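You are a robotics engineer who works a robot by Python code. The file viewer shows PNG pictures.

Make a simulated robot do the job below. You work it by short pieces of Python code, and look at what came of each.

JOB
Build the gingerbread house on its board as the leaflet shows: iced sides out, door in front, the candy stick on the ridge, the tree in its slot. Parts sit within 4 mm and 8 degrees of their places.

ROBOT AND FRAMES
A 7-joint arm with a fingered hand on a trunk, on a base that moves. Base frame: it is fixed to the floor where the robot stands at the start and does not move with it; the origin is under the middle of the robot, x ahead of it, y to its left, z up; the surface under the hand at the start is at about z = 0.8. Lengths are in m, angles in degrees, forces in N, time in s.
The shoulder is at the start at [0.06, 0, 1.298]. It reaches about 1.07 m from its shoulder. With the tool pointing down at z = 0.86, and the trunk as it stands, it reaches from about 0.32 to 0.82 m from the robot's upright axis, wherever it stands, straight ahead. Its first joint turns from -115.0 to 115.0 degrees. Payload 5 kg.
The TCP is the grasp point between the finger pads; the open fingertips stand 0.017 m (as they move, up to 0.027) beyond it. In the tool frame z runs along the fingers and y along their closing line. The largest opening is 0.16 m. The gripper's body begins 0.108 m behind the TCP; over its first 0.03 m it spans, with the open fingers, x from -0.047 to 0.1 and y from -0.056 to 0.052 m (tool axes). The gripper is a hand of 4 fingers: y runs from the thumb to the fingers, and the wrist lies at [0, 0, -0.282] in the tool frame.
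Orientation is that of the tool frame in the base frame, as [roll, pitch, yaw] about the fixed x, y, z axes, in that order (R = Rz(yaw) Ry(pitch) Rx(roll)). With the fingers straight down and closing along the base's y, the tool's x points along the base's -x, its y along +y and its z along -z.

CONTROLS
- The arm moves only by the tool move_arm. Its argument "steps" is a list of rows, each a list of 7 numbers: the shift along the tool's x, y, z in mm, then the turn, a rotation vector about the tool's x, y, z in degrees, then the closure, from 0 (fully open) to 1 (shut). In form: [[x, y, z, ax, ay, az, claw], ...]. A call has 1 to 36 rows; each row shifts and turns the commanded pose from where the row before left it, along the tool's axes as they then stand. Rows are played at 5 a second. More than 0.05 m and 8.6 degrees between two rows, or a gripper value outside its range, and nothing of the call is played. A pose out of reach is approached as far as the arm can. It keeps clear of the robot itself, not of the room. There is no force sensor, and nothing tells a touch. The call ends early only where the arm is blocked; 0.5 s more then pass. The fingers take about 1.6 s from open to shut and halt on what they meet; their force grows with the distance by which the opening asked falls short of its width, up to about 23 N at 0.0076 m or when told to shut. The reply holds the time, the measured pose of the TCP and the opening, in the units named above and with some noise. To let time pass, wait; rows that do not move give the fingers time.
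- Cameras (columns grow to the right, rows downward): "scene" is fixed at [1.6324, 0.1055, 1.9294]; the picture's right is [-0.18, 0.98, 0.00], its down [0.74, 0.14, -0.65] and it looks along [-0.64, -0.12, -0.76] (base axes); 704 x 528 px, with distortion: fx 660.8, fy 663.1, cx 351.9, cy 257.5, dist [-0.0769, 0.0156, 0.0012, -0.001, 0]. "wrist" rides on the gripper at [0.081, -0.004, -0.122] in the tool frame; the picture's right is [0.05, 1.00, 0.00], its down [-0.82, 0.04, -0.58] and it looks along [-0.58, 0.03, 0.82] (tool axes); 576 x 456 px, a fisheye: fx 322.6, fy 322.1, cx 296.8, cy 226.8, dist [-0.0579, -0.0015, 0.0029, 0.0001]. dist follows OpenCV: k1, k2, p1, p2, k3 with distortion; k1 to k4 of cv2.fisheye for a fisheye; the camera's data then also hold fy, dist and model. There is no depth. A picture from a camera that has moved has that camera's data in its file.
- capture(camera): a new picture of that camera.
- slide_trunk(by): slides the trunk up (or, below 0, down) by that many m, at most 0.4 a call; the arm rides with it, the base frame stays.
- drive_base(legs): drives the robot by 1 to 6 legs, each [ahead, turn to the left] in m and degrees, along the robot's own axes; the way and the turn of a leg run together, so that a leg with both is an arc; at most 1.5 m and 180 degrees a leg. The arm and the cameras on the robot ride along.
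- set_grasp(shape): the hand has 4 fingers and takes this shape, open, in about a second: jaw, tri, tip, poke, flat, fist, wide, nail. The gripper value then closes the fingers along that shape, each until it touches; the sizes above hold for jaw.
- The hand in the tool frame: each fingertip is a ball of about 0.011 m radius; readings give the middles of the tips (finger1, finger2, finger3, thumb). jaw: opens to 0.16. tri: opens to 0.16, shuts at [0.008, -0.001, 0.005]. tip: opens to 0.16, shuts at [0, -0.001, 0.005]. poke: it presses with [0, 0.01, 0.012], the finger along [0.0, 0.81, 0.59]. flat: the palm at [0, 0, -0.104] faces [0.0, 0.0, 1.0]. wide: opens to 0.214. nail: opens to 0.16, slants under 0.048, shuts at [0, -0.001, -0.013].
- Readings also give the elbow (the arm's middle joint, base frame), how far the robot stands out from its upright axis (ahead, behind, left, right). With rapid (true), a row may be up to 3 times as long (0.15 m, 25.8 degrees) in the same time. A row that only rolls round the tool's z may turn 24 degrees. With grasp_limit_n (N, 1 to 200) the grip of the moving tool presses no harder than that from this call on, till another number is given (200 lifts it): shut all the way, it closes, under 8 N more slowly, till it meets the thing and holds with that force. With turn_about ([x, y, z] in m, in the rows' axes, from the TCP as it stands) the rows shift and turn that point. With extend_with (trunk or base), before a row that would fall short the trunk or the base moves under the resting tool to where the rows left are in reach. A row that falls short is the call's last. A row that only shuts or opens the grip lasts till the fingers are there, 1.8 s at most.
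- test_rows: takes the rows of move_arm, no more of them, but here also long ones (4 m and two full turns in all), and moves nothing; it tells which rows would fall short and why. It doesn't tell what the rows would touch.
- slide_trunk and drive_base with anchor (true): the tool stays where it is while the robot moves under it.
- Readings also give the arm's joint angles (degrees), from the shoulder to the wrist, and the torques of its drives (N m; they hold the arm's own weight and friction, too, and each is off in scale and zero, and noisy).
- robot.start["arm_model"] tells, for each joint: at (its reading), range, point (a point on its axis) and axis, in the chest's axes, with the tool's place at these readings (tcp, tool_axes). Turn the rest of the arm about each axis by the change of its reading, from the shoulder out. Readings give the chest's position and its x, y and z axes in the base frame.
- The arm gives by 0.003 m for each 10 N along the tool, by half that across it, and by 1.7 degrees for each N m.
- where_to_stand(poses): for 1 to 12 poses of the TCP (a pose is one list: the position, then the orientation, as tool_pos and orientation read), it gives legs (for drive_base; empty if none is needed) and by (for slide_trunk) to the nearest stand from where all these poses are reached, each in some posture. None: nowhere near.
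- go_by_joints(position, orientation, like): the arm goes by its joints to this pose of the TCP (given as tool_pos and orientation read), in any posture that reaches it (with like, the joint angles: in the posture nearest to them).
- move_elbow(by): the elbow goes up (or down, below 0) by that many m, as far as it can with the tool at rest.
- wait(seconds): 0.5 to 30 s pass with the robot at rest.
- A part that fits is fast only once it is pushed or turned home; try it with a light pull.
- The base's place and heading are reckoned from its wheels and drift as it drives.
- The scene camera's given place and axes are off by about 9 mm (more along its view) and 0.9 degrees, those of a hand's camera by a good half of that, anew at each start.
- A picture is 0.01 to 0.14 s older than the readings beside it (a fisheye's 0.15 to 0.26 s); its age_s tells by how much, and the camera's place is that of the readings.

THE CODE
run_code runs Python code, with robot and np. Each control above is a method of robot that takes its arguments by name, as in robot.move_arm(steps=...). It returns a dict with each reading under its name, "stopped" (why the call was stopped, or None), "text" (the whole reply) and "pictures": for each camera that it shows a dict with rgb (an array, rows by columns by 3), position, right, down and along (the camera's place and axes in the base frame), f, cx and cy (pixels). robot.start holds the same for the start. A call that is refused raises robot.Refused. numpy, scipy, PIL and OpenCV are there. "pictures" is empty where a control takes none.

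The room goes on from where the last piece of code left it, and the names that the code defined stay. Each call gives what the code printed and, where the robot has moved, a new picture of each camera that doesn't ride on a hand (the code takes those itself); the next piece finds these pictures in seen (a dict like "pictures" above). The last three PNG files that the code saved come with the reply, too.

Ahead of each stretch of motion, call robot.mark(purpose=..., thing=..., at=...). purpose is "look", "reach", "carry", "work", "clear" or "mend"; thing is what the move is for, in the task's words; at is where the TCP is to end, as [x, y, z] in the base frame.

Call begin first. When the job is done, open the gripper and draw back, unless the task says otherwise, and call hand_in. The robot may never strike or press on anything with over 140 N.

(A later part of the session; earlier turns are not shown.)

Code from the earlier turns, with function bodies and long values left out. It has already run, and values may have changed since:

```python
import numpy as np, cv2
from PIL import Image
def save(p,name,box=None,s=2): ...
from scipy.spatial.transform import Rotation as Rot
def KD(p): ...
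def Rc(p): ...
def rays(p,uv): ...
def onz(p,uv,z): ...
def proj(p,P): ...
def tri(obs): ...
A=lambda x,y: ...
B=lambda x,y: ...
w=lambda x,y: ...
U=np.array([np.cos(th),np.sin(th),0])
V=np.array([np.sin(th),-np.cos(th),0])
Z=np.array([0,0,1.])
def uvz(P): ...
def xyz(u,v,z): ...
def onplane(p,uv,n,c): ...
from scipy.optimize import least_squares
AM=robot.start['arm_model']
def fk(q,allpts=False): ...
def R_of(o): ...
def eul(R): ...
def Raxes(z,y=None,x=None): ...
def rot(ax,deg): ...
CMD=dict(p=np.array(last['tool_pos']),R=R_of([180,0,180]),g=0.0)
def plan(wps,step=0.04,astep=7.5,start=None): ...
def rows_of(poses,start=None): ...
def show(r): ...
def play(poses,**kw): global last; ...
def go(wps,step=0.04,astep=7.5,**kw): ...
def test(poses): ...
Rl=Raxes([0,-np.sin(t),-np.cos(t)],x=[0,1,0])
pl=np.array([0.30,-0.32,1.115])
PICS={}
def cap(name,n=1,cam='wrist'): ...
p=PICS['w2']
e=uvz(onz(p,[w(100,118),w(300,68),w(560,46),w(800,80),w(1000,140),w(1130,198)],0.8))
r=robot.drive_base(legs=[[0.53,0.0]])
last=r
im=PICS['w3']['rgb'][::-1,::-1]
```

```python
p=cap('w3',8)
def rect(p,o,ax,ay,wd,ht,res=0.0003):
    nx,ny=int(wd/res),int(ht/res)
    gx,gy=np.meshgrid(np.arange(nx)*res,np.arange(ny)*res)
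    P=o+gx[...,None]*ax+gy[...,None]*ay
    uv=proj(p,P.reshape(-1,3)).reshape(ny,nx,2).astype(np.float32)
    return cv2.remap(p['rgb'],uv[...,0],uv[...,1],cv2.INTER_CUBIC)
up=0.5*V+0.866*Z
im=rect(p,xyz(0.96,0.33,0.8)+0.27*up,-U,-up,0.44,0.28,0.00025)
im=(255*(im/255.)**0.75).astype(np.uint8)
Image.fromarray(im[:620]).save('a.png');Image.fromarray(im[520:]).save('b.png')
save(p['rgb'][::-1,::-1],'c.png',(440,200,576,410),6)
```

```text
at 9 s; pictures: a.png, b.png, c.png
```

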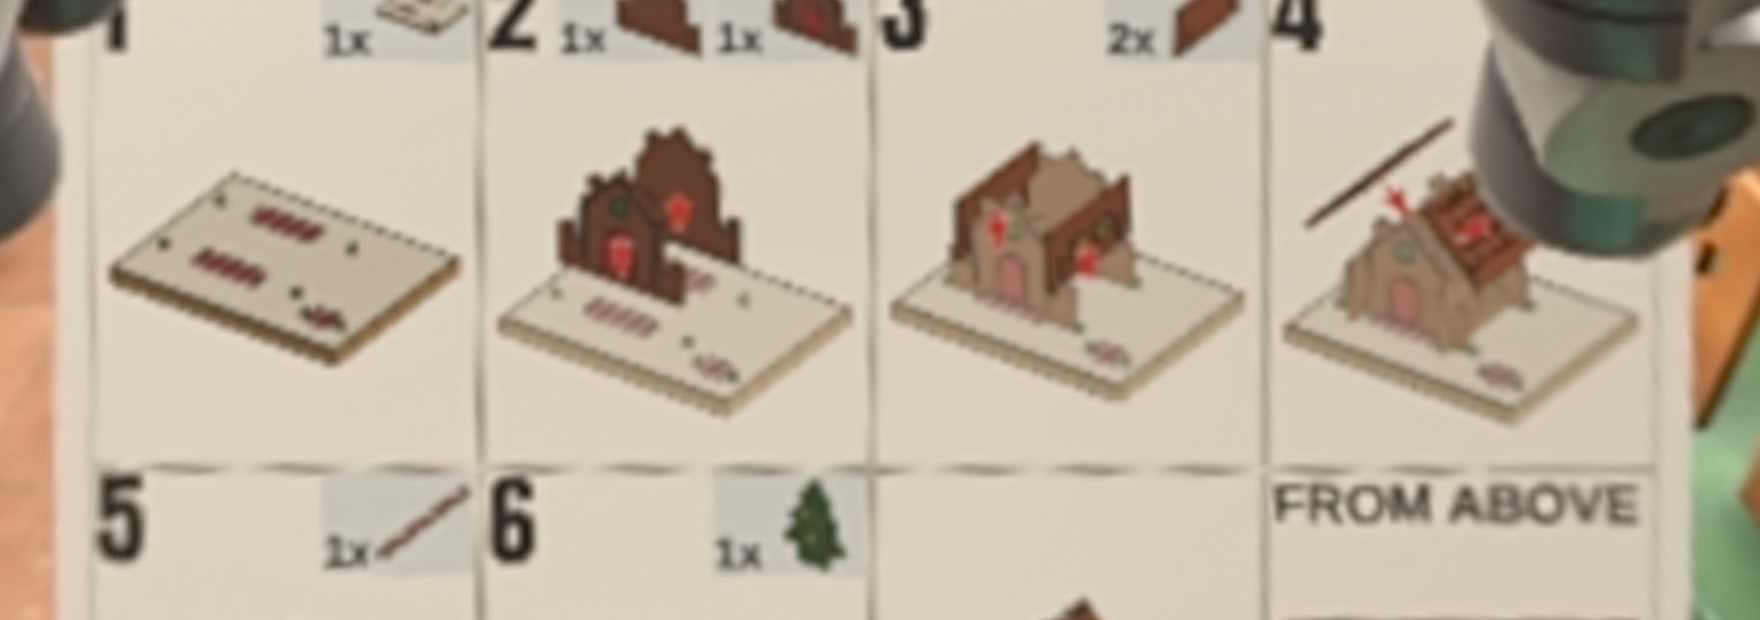

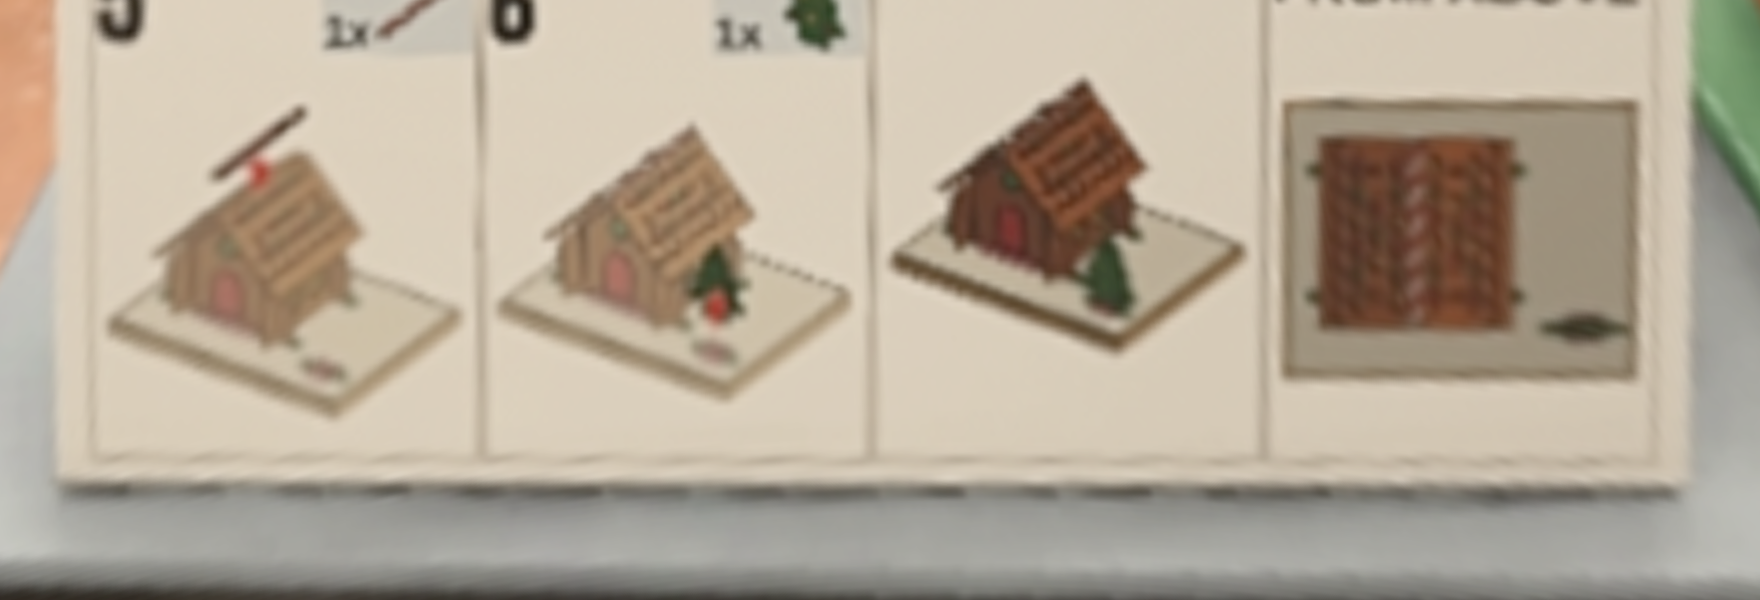

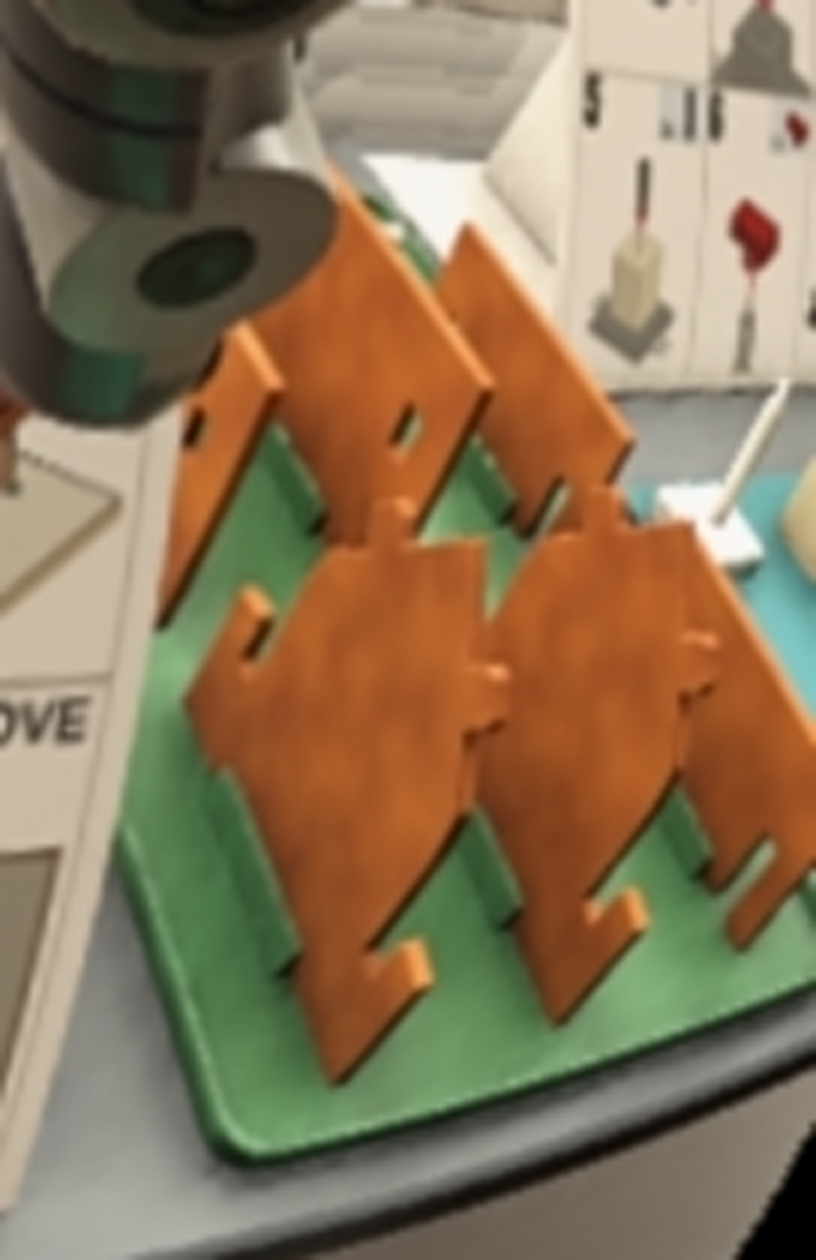

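```python
from PIL import ImageDraw
def rectg(p,o,ax,ay,x0,x1,y0,y1,res=0.0002,grid=0.01,gam=0.8,lines=True):
    """picture on the plane o+x*ax+y*ay, y up, with a labelled grid in mm"""
    im=rect(p,o+x0*ax+y1*ay,ax,-ay,x1-x0,y1-y0,res);im=(255*(im/255.)**gam).astype(np.uint8)
    I=Image.fromarray(im).convert('RGBA');L=Image.new('RGBA',I.size,(0,0,0,0));d=ImageDraw.Draw(L)
    for k in range(int(np.ceil(x0/grid-1e-6)),int(np.floor(x1/grid+1e-6))+1):
        X=(k*grid-x0)/res;d.line([X,0,X,I.size[1] if lines else 8],fill=(0,255,255,90));d.text((X+2,2),'%d'%round(k*grid*1000),fill=(0,0,255,255))
    for k in range(int(np.ceil(y0/grid-1e-6)),int(np.floor(y1/grid+1e-6))+1):
        Y=(y1-k*grid)/res;d.line([0,Y,I.size[0] if lines else 8,Y],fill=(0,255,255,90));d.text((2,Y+1),'%d'%round(k*grid*1000),fill=(0,0,255,255))
    return np.array(Image.alpha_composite(I,L).convert('RGB'))
S0=PICS['s0']
Image.fromarray(rectg(S0,xyz(0.4195,0,0),V,Z,0.34,0.76,0.79,0.94,0.00025)).save('a.png')
Image.fromarray(rectg(PICS['w3'],xyz(0.4195,0,0),V,Z,0.33,0.55,0.79,0.94,0.0002)).save('b.png')
Image.fromarray(rectg(S0,xyz(0.219,0,0),V,Z,0.34,0.72,0.79,0.9,0.00025)).save('c.png')
```

```text
at 9 s; pictures: a.png, b.png, c.png
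```

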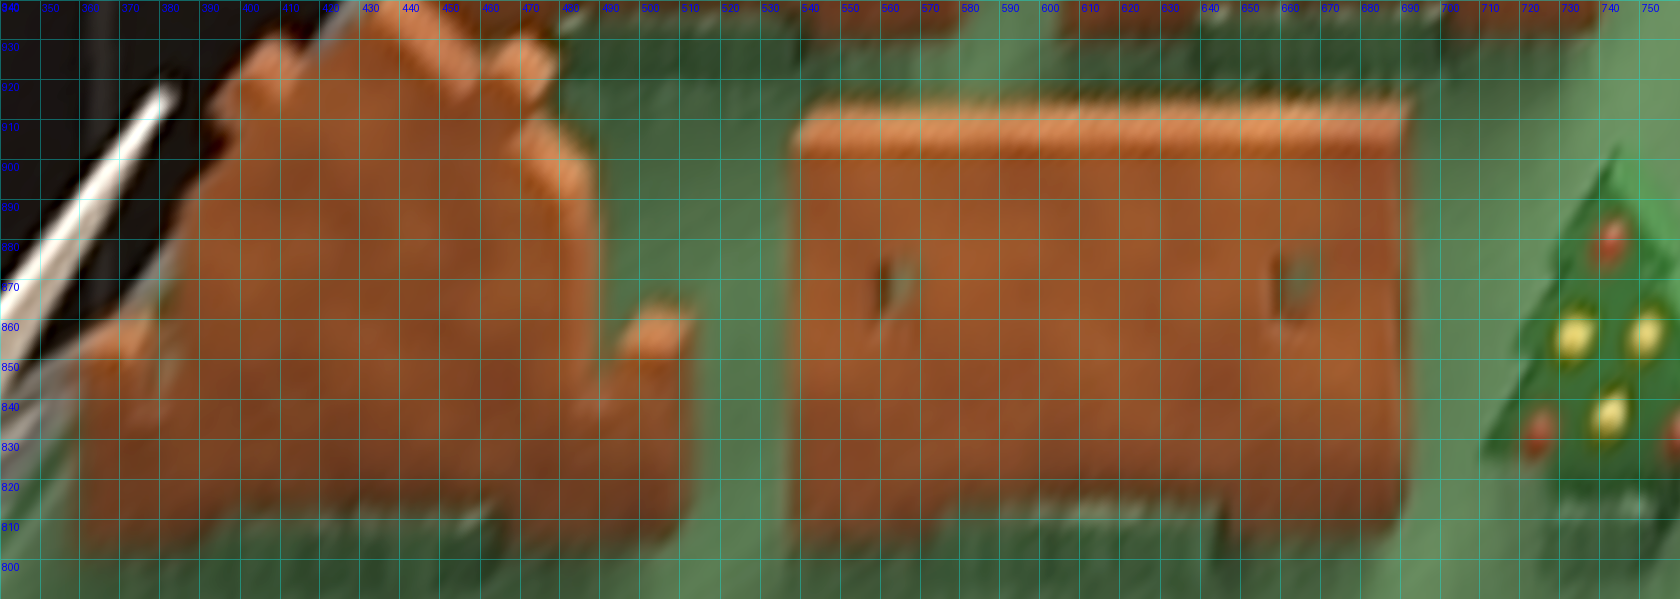

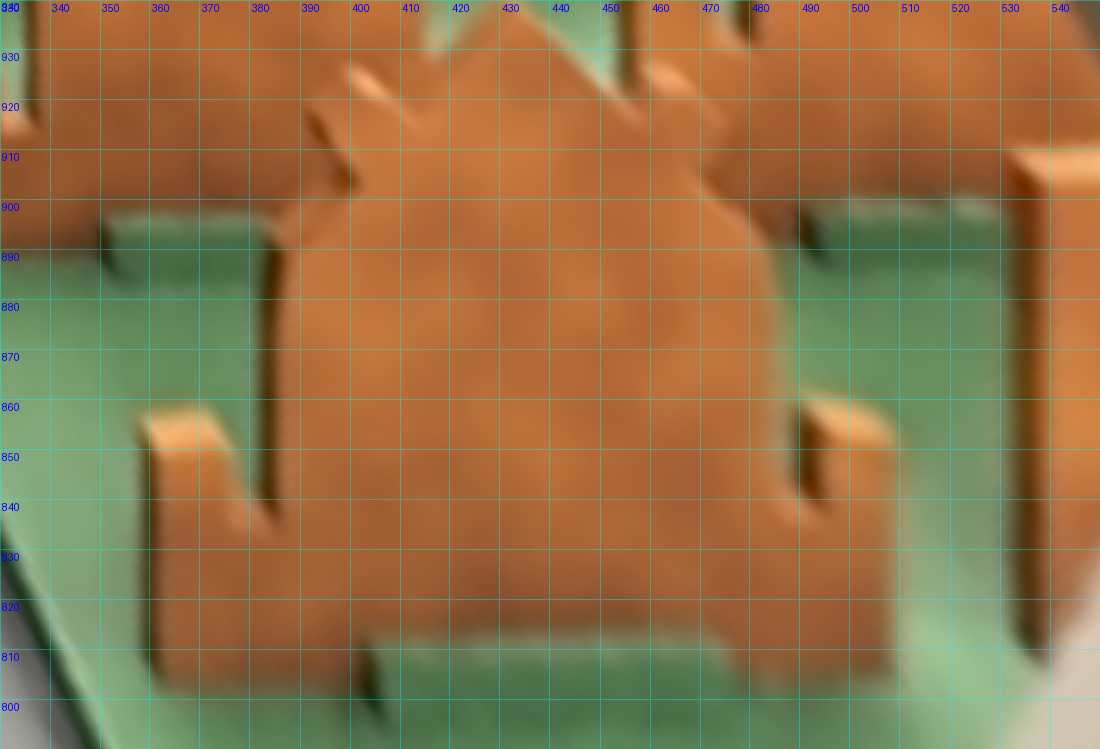

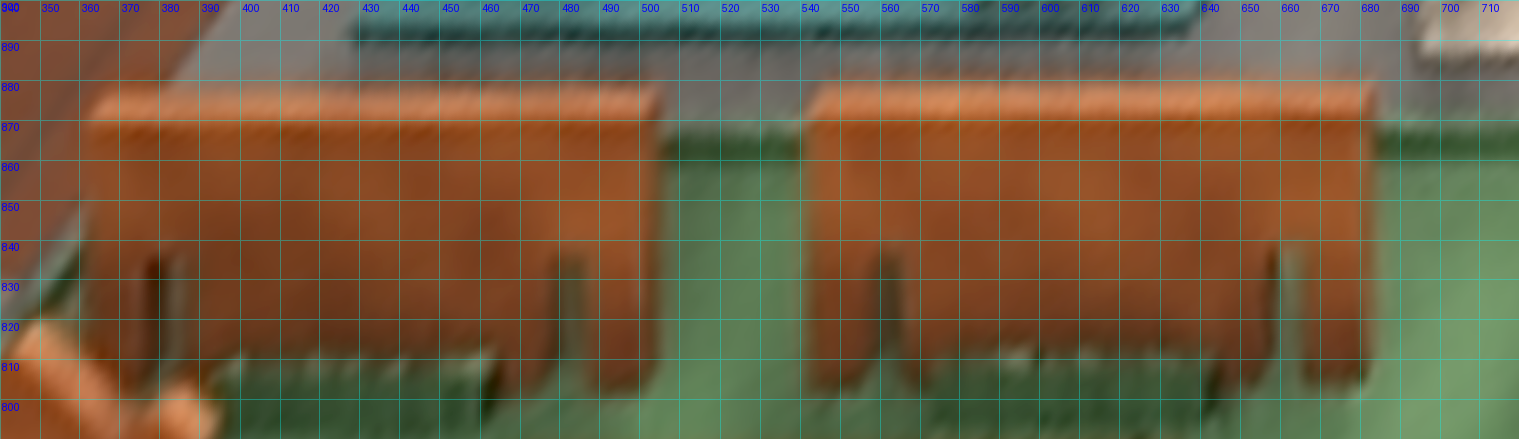

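```python
fl=lambda x,y,s=2.5:(575-((x+.5)/s-.5),455-((y+.5)/s-.5))
X,e=tri([(S0,(594,341)),(PICS['w3'],fl(358,420))]);print(uvz(X),e)
lo=np.array(AM['range'])[:,0];hi=np.array(AM['range'])[:,1]
def ik(P,R,chest,Rch,q0,wq=0.002):
    Pc=Rch.T@(P-chest);Rl_=Rch.T@R
    def f(q):
        p,r=fk(q);return np.r_[(p-Pc)*100,Rot.from_matrix(r@Rl_.T).as_rotvec()*20,wq*(q-q0),0.004*q[2]]
    s=least_squares(f,np.clip(q0,lo+.1,hi-.1),bounds=(lo,hi));return s.x,np.linalg.norm(s.fun[:6])
def Rdown(xdir): return Raxes(-Z,x=xdir)
def iktrack(wps,chest,Rch,q,start):
    s=dict(start)
    for name,P,R in wps:
        worst=0
        for p,r,g in plan([(P,R,0)],0.08,20,start=s):
            q,e=ik(p,r,chest,Rch,q);worst=max(worst,e)
        s=dict(p=P,R=R,g=0);pts=fk(q,True)[2]@Rch.T+chest
        print('%-10s'%name,np.round(q),'res %.2f'%worst,'elbow',uvz(pts[3]).round(2))
    return q
chest=xyz(0.492,-0.008,1.2975);Rch=rot(Z,48-80)
q=np.array(last['joint angles']);p,r=fk(q);st=dict(p=Rch@p+chest,R=Rch@r,g=0)
d45=(U-Z)/2**.5
wps=[('g1',xyz(.324,.434,.9),Rdown(-V)),('front',xyz(.669,.656,.905),Rdown(U)),('g2',xyz(.42,.434,.9),Rdown(-V)),('back',xyz(.665,.757,.905),Rdown(-U)),
('wallB',xyz(.217,.432,.86),Rdown(V)),('wall-',xyz(.612,.706,.87),Rdown(V)),('wallA',xyz(.217,.61,.86),Rdown(V)),('mid',xyz(.45,.66,1.0),Rdown(-U)),('wall+',xyz(.722,.706,.87),Rdown(-V)),
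('roof2',xyz(.417,.614,.89),Rdown(-V)),('mid',xyz(.5,.66,1.05),Rdown(-U)),('roof+',xyz(.68,.706,.94),Raxes(d45,x=V)),
('roof1',xyz(.32,.614,.86),Raxes(d45,y=-V)),('roof-',xyz(.63,.706,.91),Raxes(-Z,y=-V)),('stick',xyz(.267,.745,.828),Raxes(-Z,y=-V)),('ridge',xyz(.667,.706,.955),Rdown(-V)),('tree',xyz(.42,.742,.87),Rdown(-V)),('slot',xyz(.537,.63,.875),Rdown(-U))]
iktrack(wps,chest,Rch,q,st)
```

```text
[0.9424 0.4934 1.0654] [0.0051, 0.0051]
g1         [ 45.  43.  11. 124. -33.  18. -94.] res 0.00 elbow [0.34 0.3  1.55]
front      [-8. 58. -4. 83. -6. 45. -0.] res 0.00 elbow [0.61 0.38 1.47]
g2         [ 28.  42.   6. 129. -26.  12. -84.] res 0.00 elbow [0.42 0.32 1.56]
back       [   9.   75.   28.   53.  -50.   68. -172.] res 0.01 elbow [0.53 0.43 1.37]
wallB      [  43.   52.   -4.  112. -163.  -19. -133.] res 4.15 elbow [0.32 0.32 1.51]
wall-      [  -1.   66.   -2.   71. -164.  -49.  -69.] res 0.00 elbow [0.57 0.42 1.42]
wallA      [  35.   63.   -3.   80. -164.  -42. -110.] res 0.00 elbow [0.35 0.38 1.44]
mid        [  12.   47.   -4.   89. -163.  -52.    6.] res 0.00 elbow [0.49 0.36 1.53]
wall+      [ -10.   70.   -3.   63. -161.  -55.  121.] res 0.00 elbow [0.63 0.41 1.39]
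roof2      [  15.   54.   -4.   95. -164.  -35.   85.] res 0.00 elbow [0.47 0.39 1.49]
mid        [  10.   42.   -1.   89. -164.  -57.   14.] res 0.00 elbow [0.5  0.34 1.56]
roof+      [  15.   67.    6.   73. -112.  -65. -111.] res 0.00 elbow [0.47 0.42 1.41]
roof1      [  43.   80.   -2.   58. -114.  -90.  -29.] res 0.00 elbow [0.29 0.38 1.33]
roof-      [  -5.   63.   -6.   73. -159.  -53.   21.] res 0.00 elbow [0.59 0.4  1.44]
stick      [  29.   83.    0.   42. -163.  -64.   -1.] res 0.00 elbow [0.38 0.42 1.3 ]
ridge      [  -6.   59.   -3.   72. -162.  -58.  118.] res 0.00 elbow [0.6  0.39 1.46]
tree       [  16.   71.   -1.   61. -164.  -56.   97.] res 0.00 elbow [0.46 0.43 1.39]
slot       [   3.   57.   -4.   92. -164.  -36.    7.] res 0.00 elbow [0.54 0.4  1.47]
at 9 s; pictures: none, as the robot has not moved
```

```python
robot.mark(purpose='reach',thing='door gable',at=[float(x) for x in xyz(0.324,0.434,0.9)])
def chestT(r): return np.array(r['chest position']),np.array(r['chest axes']).T
r=robot.drive_base(legs=[[0.035,-78.0]]);print(r['text']);last=r
r2=[robot.test_rows(steps=[[0,0,0,0,0,0,0]]) for _ in range(1)];print(r2[0].keys())
CMD.update(p=np.array(r['tool_pos']),R=R_of(r['orientation']),g=0.0)
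cap('w4',4);cap('s4',4,'scene')
save(PICS['w4'],'w.png',None,2.5)
print(uvz(r['tool_pos']),uvz(r['chest position']))
```

```text
time_s: 12.7
tool_pos: [0.4235, -0.0555, 1.1151]
orientation: [180.0, 22.1, 60.7]
width: 0.1599
shape: jaw
fingertips: [[0.0299, 0.0902, 0.0061], [0.0005, 0.0899, 0.0063], [-0.0303, 0.0906, 0.0057], [0.0, -0.0926, 0.0045]]
joint angles: [9.0, 5.3, -33.6, 141.7, -42.4, 26.2, -17.2]
joint torques: [-0.45, -9.71, -1.43, -8.35, -0.18, -0.15, 0.27]
elbow: [0.4118, 0.2823, 1.6791]
trunk travel left (down, up): [-0.907, 0.083]
robot x, y, heading: [0.3195, 0.3725, -29.7]
stands out: [0.403, 0.302, 0.345, 0.364]
chest position: [0.319, 0.3709, 1.298]
chest axes: [[0.8696, -0.4938, 0.0001], [0.4938, 0.8696, -0.0001], [-0.0001, 0.0002, 1.0]]
dict_keys(['stopped', 'text', 'every row is in reach', 'fingertips at the last pose, as now bent (base frame)', 'pictures'])
[0.2417 0.3522 1.1151] [ 0.4891 -0.0105  1.298 ]
at 13 s; pictures: scene, w.png
```

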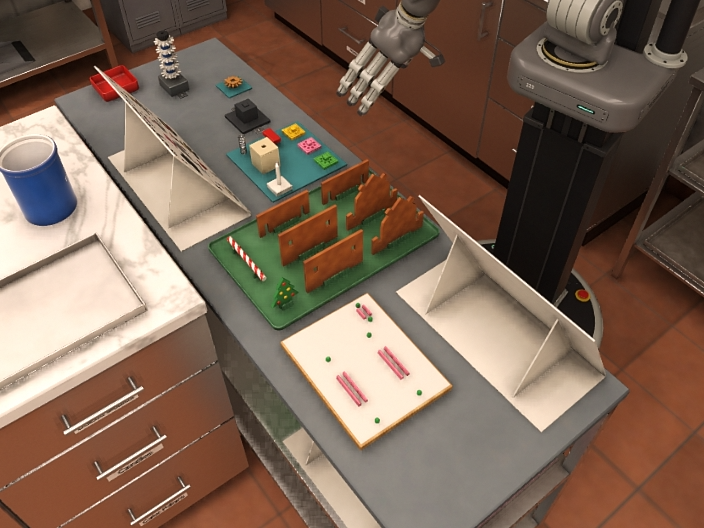

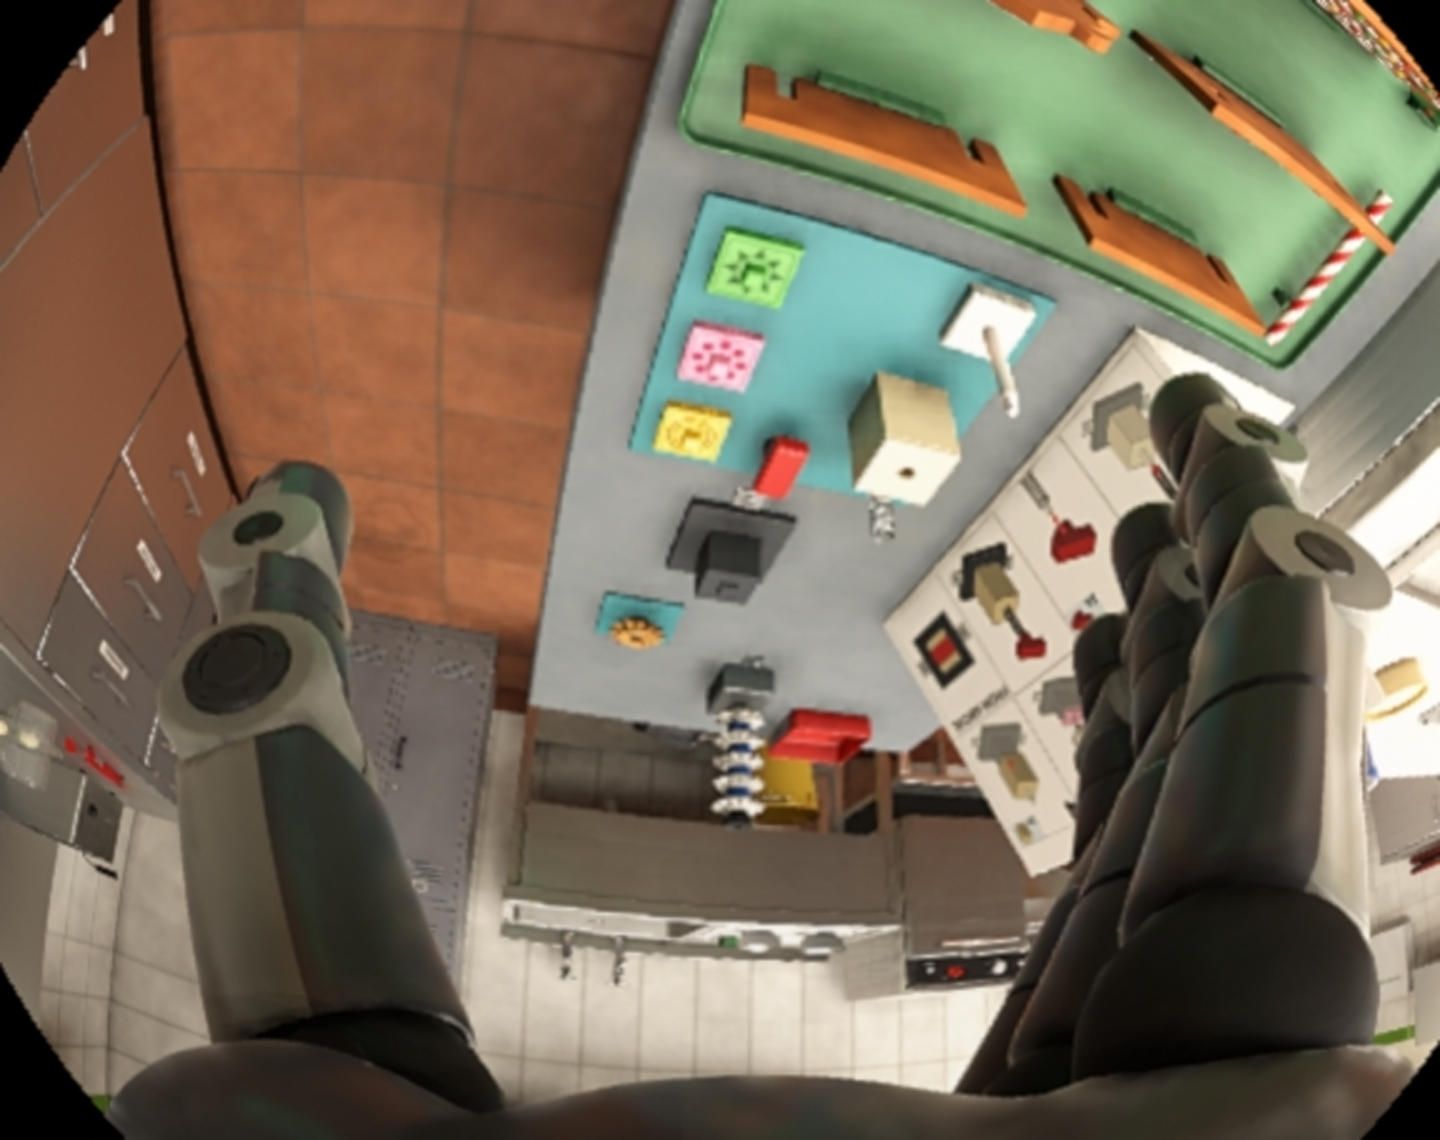

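```python
for n in ['w0','w1','w2','w3','w4']:
    p=PICS[n];print(n,p['tR'].T@(p['position']-p['tp']),eul(p['tR'].T@Rc(p)))
print(r2[0]['text'])
a=[robot.capture(camera='wrist')['pictures']['wrist'] for _ in range(3)]
for x in a: print(x['position'],x['along'],x['age_s'])
print(np.abs(a[0]['rgb'].astype(float)-a[1]['rgb']).mean())
print(CMD['p']+np.array(last['fingertips'])@CMD['R'].T)
ch,Rch=chestT(last);p,r=fk(last['joint angles']);print(Rch@p+ch,eul(Rch@r))
```

```text
w0 [ 0.0803 -0.0036 -0.1224] [-35.3183  -0.0355  87.1   ]
w1 [ 0.0816 -0.0035 -0.1219] [-35.209   -0.0289  86.9737]
w2 [ 0.081  -0.0048 -0.1237] [-35.2872   0.0104  87.0157]
w3 [ 0.0803 -0.0039 -0.1218] [-35.3985  -0.0668  87.0648]
w4 [ 0.0824 -0.0043 -0.1227] [-35.0205   0.1791  87.0205]
every row is in reach
fingertips at the last pose, as now bent (base frame): [[0.515, -0.076, 1.099], [0.501, -0.101, 1.11], [0.487, -0.125, 1.121], [0.343, -0.011, 1.111]]
[0.4797 0.0535 1.1978] [-0.3823 -0.7475 -0.5432] 0.207
[0.4797 0.0535 1.1978] [-0.3823 -0.7475 -0.5432] 0.207
[0.4797 0.0535 1.1978] [-0.3823 -0.7475 -0.5432] 0.207
1.1865037666504223
[[ 0.5146 -0.0775  1.0982]
 [ 0.501  -0.1012  1.1091]
 [ 0.4877 -0.1262  1.1212]
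 [ 0.3419 -0.0117  1.1109]]
[ 0.4228 -0.0551  1.1151] [179.8661  21.943   60.7028]
at 13 s; pictures: none, as the robot has not moved
```

```python
MP=np.mean([PICS[n]['tR'].T@(PICS[n]['position']-PICS[n]['tp']) for n in ['w0','w1','w2','w3','w4']],0)
MR=Rot.from_matrix([PICS[n]['tR'].T@Rc(PICS[n]) for n in ['w0','w1','w2','w3','w4']]).mean().as_matrix()
def toolpose(p):
    R=Rc(p)@MR.T;return np.array(p['position'])-R@MP,R
tp,tR=toolpose(PICS['w4']);print(MP,tp,eul(tR))
CMD.update(p=tp,R=tR)
def mark(pur,thing,at): robot.mark(purpose=pur,thing=thing,at=[round(float(x),4) for x in at])
def wcap(name,n=4):
    p=cap(name,n);tp,tR=toolpose(p)
    print(name,'tool',uvz(tp),'minus cmd mm',uvz(tp-CMD['p'])*1000,'deg',uvz(np.degrees(Rot.from_matrix(tR@CMD['R'].T).as_rotvec())));return p
mark('reach','door gable',xyz(0.324,0.434,0.9))
go([(xyz(0.30,0.41,1.05),rot(Z,-20)@Rdown(-V),0.3)])
wcap('w5');cap('s5',3,'scene')
go([(xyz(0.322,0.434,0.985),Rdown(-V),0.62)])
wcap('w6');cap('s6',3,'scene')
save(PICS['w5'],'a.png',None,2.5);save(PICS['w6'],'b.png',None,2.5)
print(last['fingertips'])
```

```text
[ 0.0811 -0.004  -0.1225] [ 0.4243 -0.0541  1.1143] [179.8506  21.8654  60.7162]
t 14.9 pos [0.5037, -0.0513, 1.0509] uvz [0.2984 0.409  1.0509] ori [-179.7, 0.0, 118.0] w 0.1158 stopped None
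  q [37.9, 20.9, -4.2, 127.4, -7.0, 36.9, -110.9] tq [0.78, -17.79, -0.68, -6.93, 0.2, 0.03, 0.16]
  err mm [-1.791  -0.5174  0.9   ] deg [-0.141   0.2648 -0.07  ]
w5 tool [0.2983 0.4091 1.0507] minus cmd mm [-1.6594 -0.8656  0.706 ] deg [-0.0235 -0.1569 -0.0838]
t 16.0 pos [0.5374, -0.0504, 0.986] uvz [0.3216 0.4335 0.986 ] ori [-179.8, 0.0, 138.3] w 0.0718 stopped None
  q [38.5, 30.7, 1.3, 125.5, -9.3, 27.7, -120.1] tq [0.56, -20.06, -0.66, -5.84, 0.17, -0.04, 0.27]
  err mm [-0.647   0.0527  1.    ] deg [-0.1491  0.1333  0.23  ]
w6 tool [0.3228 0.4343 0.9861] minus cmd mm [0.8301 0.3147 1.0935] deg [-0.0034 -0.2859  0.2134]
[[0.0305, 0.0437, 0.0056], [0.0005, 0.0439, 0.0065], [-0.0297, 0.0439, 0.0068], [0.0, -0.0505, 0.0038]]
at 16 s; pictures: scene, a.png, b.png
```

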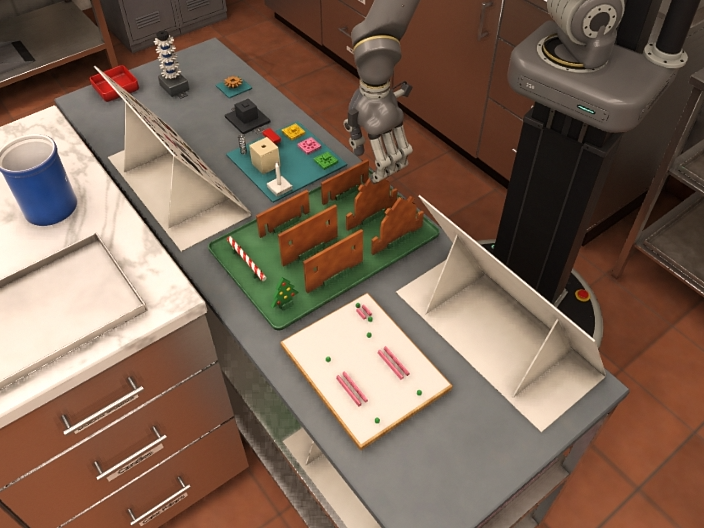

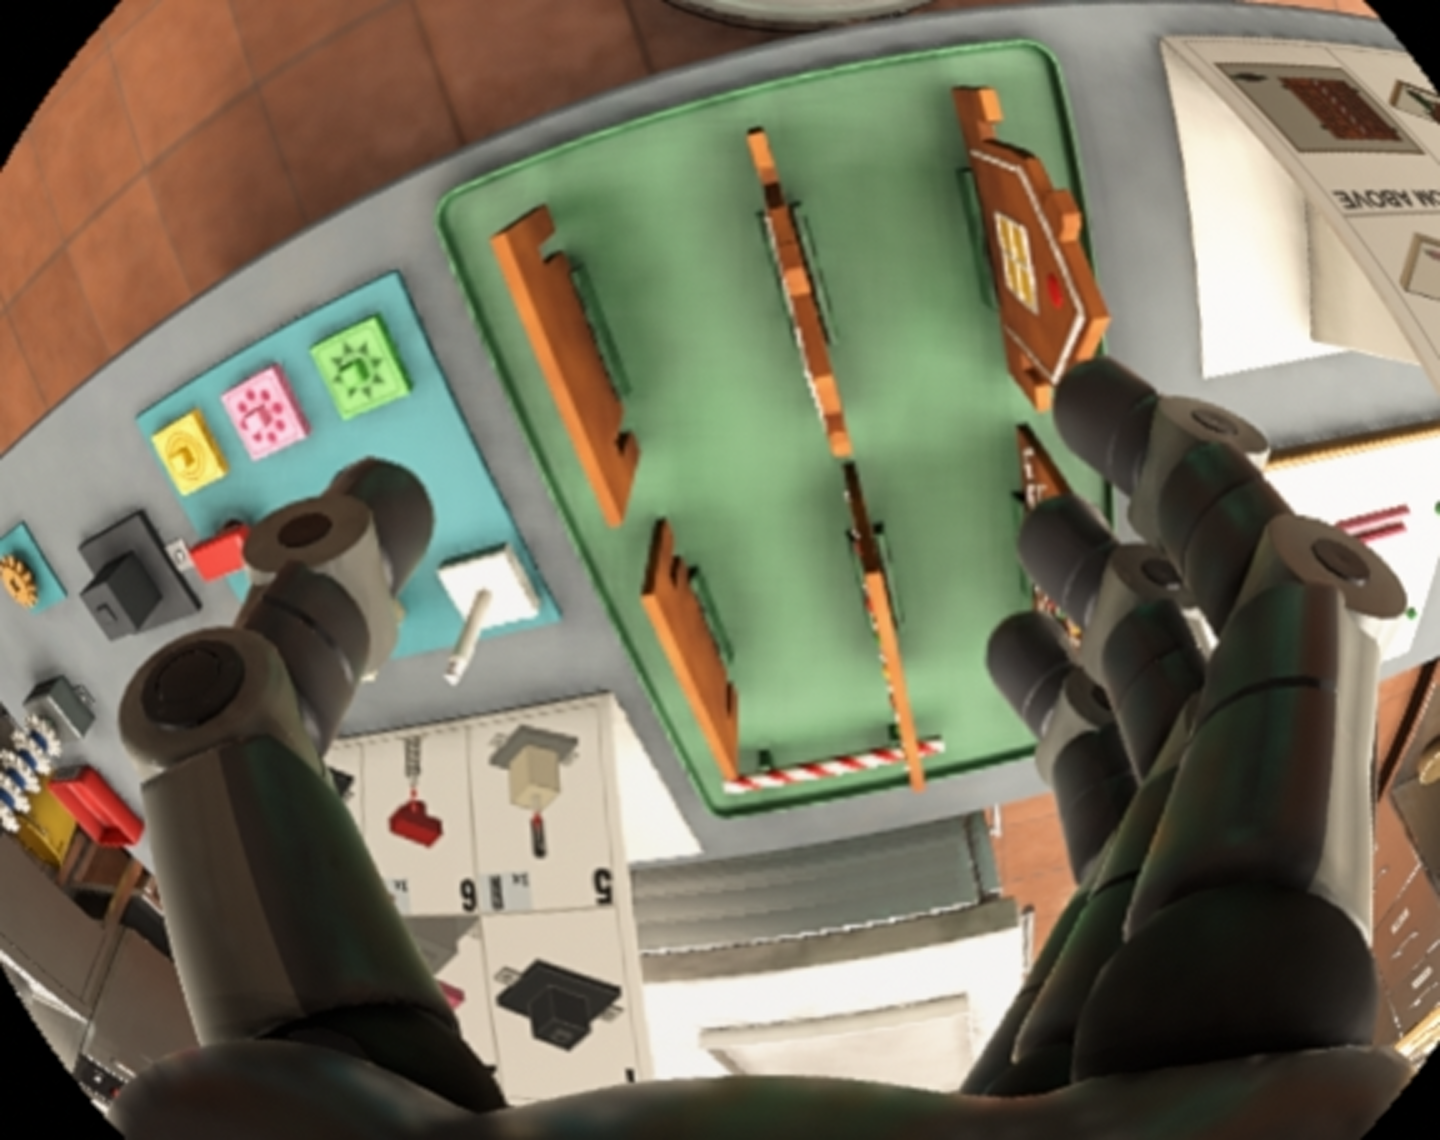

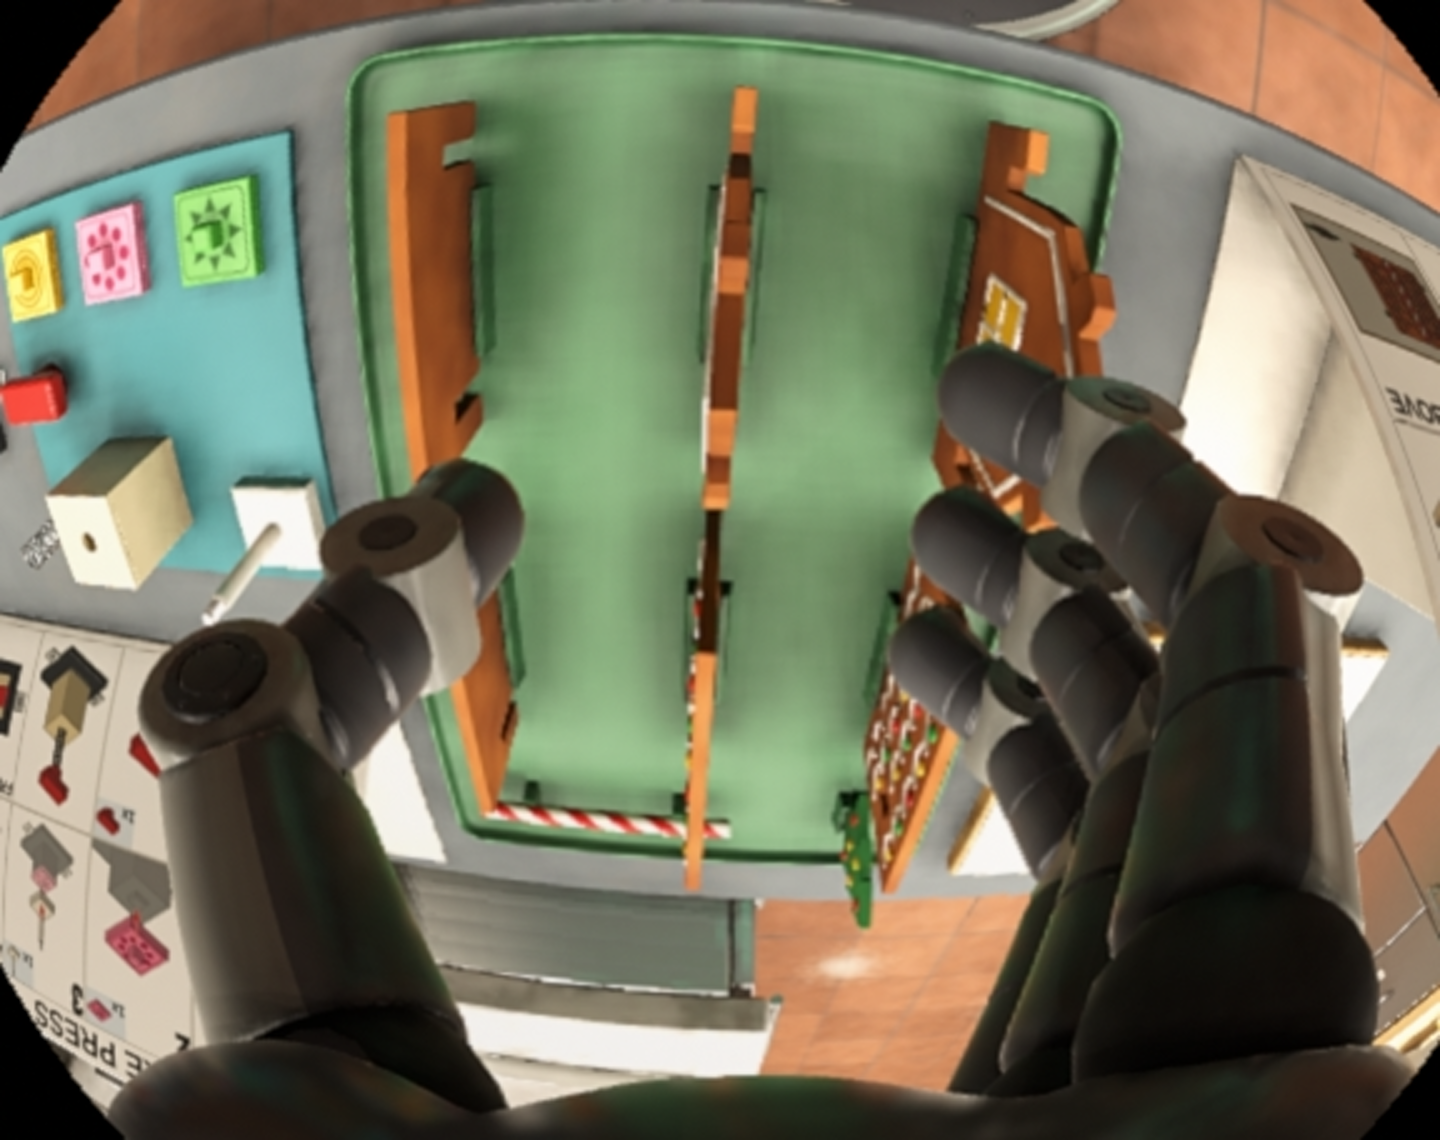

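```python
from matplotlib.path import Path
```

```text
Traceback (most recent call last):
  File "code14", line 1, in <module>
    from matplotlib.path import Path
ModuleNotFoundError: No module named 'matplotlib'
at 16 s; pictures: none, as the robot has not moved
```

```python
from scipy.ndimage import map_coordinates, gaussian_filter
SH=dict(T=6.,gW=74.,gB=49.5,gO=59.5,gh0=33.5,gh1=48.,gH=134.5,ps=41.,pw=13.,pl=13.,wL=70.,wH=67.,wS=50.,wsw=10.,wd=33.5,rL=76.,rH=100.,rS=50.,rhw=10.,rh0=27.,rh1=44.)
def outline(kind,s):
    c=2**-.5
    if kind=='gable':
        f=lambda a,n:((a+n)*c,s['gH']+(n-a)*c)
        a0,a1=s['ps']-s['pw']/2,s['ps']+s['pw']/2
        h=[(s['gW'],0),(s['gW'],s['gh1']),(s['gO'],s['gh1']),(s['gO'],s['gh0']),(s['gB'],s['gh0']),(s['gB'],s['gH']-s['gB']),f(a1,0),f(a1,s['pl']),f(a0,s['pl']),f(a0,0)]
        L=[h+[(0,s['gH'])]+[(-x,z) for x,z in h[::-1]]]
    elif kind=='wall':
        a,b=s['wS']-s['wsw']/2,s['wS']+s['wsw']/2
        h=[(a,0),(a,s['wd']),(b,s['wd']),(b,0),(s['wL'],0),(s['wL'],s['wH'])]
        L=[h+[(-x,z) for x,z in h[::-1]]]
    elif kind=='roof':
        L=[[(s['rL'],0),(s['rL'],s['rH']),(-s['rL'],s['rH']),(-s['rL'],0)]]
        for k in (-1,1):
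            a,b=k*s['rS']-s['rhw']/2,k*s['rS']+s['rhw']/2;z0,z1=s['rH']-s['rh1'],s['rH']-s['rh0']
            L.append([(a,z0),(a,z1),(b,z1),(b,z0)])
    return [np.array(l,float)/1000 for l in L]
def edges3(kind,s):
    """edges (A,B) in the part's frame (x along, y through, z up) with the two faces' normals"""
    t=s['T']/2000;E=[]
    for l in outline(kind,s):
        d=np.roll(l,-1,0)-l;n=np.c_[d[:,1],np.zeros(len(l)),-d[:,0]];n/=np.linalg.norm(n,axis=1)[:,None]
        for i in range(len(l)):
            a,b=l[i],l[(i+1)%len(l)]
            for k in (-1,1): E.append([(a[0],k*t,a[1]),(b[0],k*t,b[1]),n[i],(0,k,0)])
            E.append([(a[0],-t,a[1]),(a[0],t,a[1]),n[i],n[i-1]])
    return np.array(E,float)
def inpoly(L,P):
    ins=np.zeros(len(P),bool)
    for l in L:
        for a,b in zip(l,np.roll(l,-1,0)):
            if a[1]==b[1]: continue
            ins^=((a[1]>P[:,1])!=(b[1]>P[:,1]))&(P[:,0]<(b[0]-a[0])*(P[:,1]-a[1])/(b[1]-a[1])+a[0])
    return ins
def hidden(cam,P,objs,s):
    hid=np.zeros(len(P),bool);t=s['T']/2000
    for kind,o,R in objs:
        c=(cam-o)@R;Q=(P-o)@R;L=outline(kind,s);D=c-Q;dl=np.linalg.norm(D,axis=1);dy=np.where(np.abs(D[:,1])<1e-9,1e-9,D[:,1])
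        f0=(-t*0.95-Q[:,1])/dy;f1=(t*0.95-Q[:,1])/dy;a=np.clip(np.minimum(f0,f1),0.0008/dl,1);b=np.clip(np.maximum(f0,f1),0,1);ok=b>a
        if not ok.any(): continue
        for k in np.linspace(0,1,25):
            X=Q[ok]+D[ok]*(a+(b-a)*k)[ok][:,None];h=np.zeros(len(P),bool);h[ok]=inpoly(L,X[:,[0,2]]);hid|=h
    return hid
def samples(p,obj,objs,s,sp=0.003,zmin=None):
    kind,o,R=obj;E=edges3(kind,s);cam=np.array(p['position']);c=(cam-o)@R;I=[];F=[];S_=[]
    for i,(a,b,n1,n2) in enumerate(E):
        v=c-(a+b)/2;v/=np.linalg.norm(v);f1,f2=n1@v,n2@v
        if max(f1,f2)<=0: continue
        l=np.linalg.norm(b-a);m=max(1,int((l-0.002)/sp))
        for f in (np.arange(m)+.5)/m*(1-0.002/l)+0.001/l: I.append(i);F.append(f);S_.append(min(f1,f2)<=0)
    I=np.array(I);F=np.array(F);S_=np.array(S_);Q=E[I,0]+(E[I,1]-E[I,0])*F[:,None];P=Q@R.T+o
    ok=~hidden(cam,P,objs,s)&(((P-cam)@p['along'])>0.02)
    if zmin is not None: ok&=~((Q[:,2]<zmin)&(np.abs(Q[:,0])<0.048))
    return I[ok],F[ok],S_[ok]
def pts(obj,s,I,F,E=None):
    kind,o,R=obj;E=edges3(kind,s) if E is None else E;return (E[I,0]+(E[I,1]-E[I,0])*F[:,None])@R.T+o
def draw(p,objs,s,name,box=None,sc=3,extra=None,only=None):
    H,W=p['rgb'].shape[:2];box=box or (0,0,W,H)
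    im=cv2.resize(p['rgb'][box[1]:box[3],box[0]:box[2]],None,fx=sc,fy=sc,interpolation=cv2.INTER_CUBIC)
    T=lambda uv:((np.array(uv)-box[:2]+.5)*sc-.5)
    for ob in (only or objs):
        I,F,S_=samples(p,ob,objs,s,0.0015)
        if len(I)==0: continue
        for x,y in T(proj(p,pts(ob,s,I,F))): cv2.circle(im,(int(round(x*4)),int(round(y*4))),3,(0,255,255),-1,cv2.LINE_AA,2)
    if extra is not None:
        for x,y in T(proj(p,extra)): cv2.circle(im,(int(round(x*4)),int(round(y*4))),4,(0,0,255),-1,cv2.LINE_AA,2)
    if name: Image.fromarray(im).save(name)
    return im
def rackpose(u,v,z,yaw=0,lean=0):
    R=rot(Z,yaw)@np.c_[V,U,Z]@rot([1,0,0],lean);return xyz(u,v,z),R
RK=dict(g1=['gable',.3215,.434],g2=['gable',.4175,.434],wB=['wall',.216,.432],wA=['wall',.216,.61],r1=['roof',.3215,.614],r2=['roof',.4175,.614])
objs=[(k,*rackpose(u,v,0.803)) for k,u,v in RK.values()]
for n,f in zip(['w4','w5','w6'],'abc'): draw(PICS[n],objs,SH,f+'.png',(120,0,576,390) if n!='w4' else (250,0,576,180),3)
```

```text
at 16 s; pictures: a.png, b.png, c.png
```

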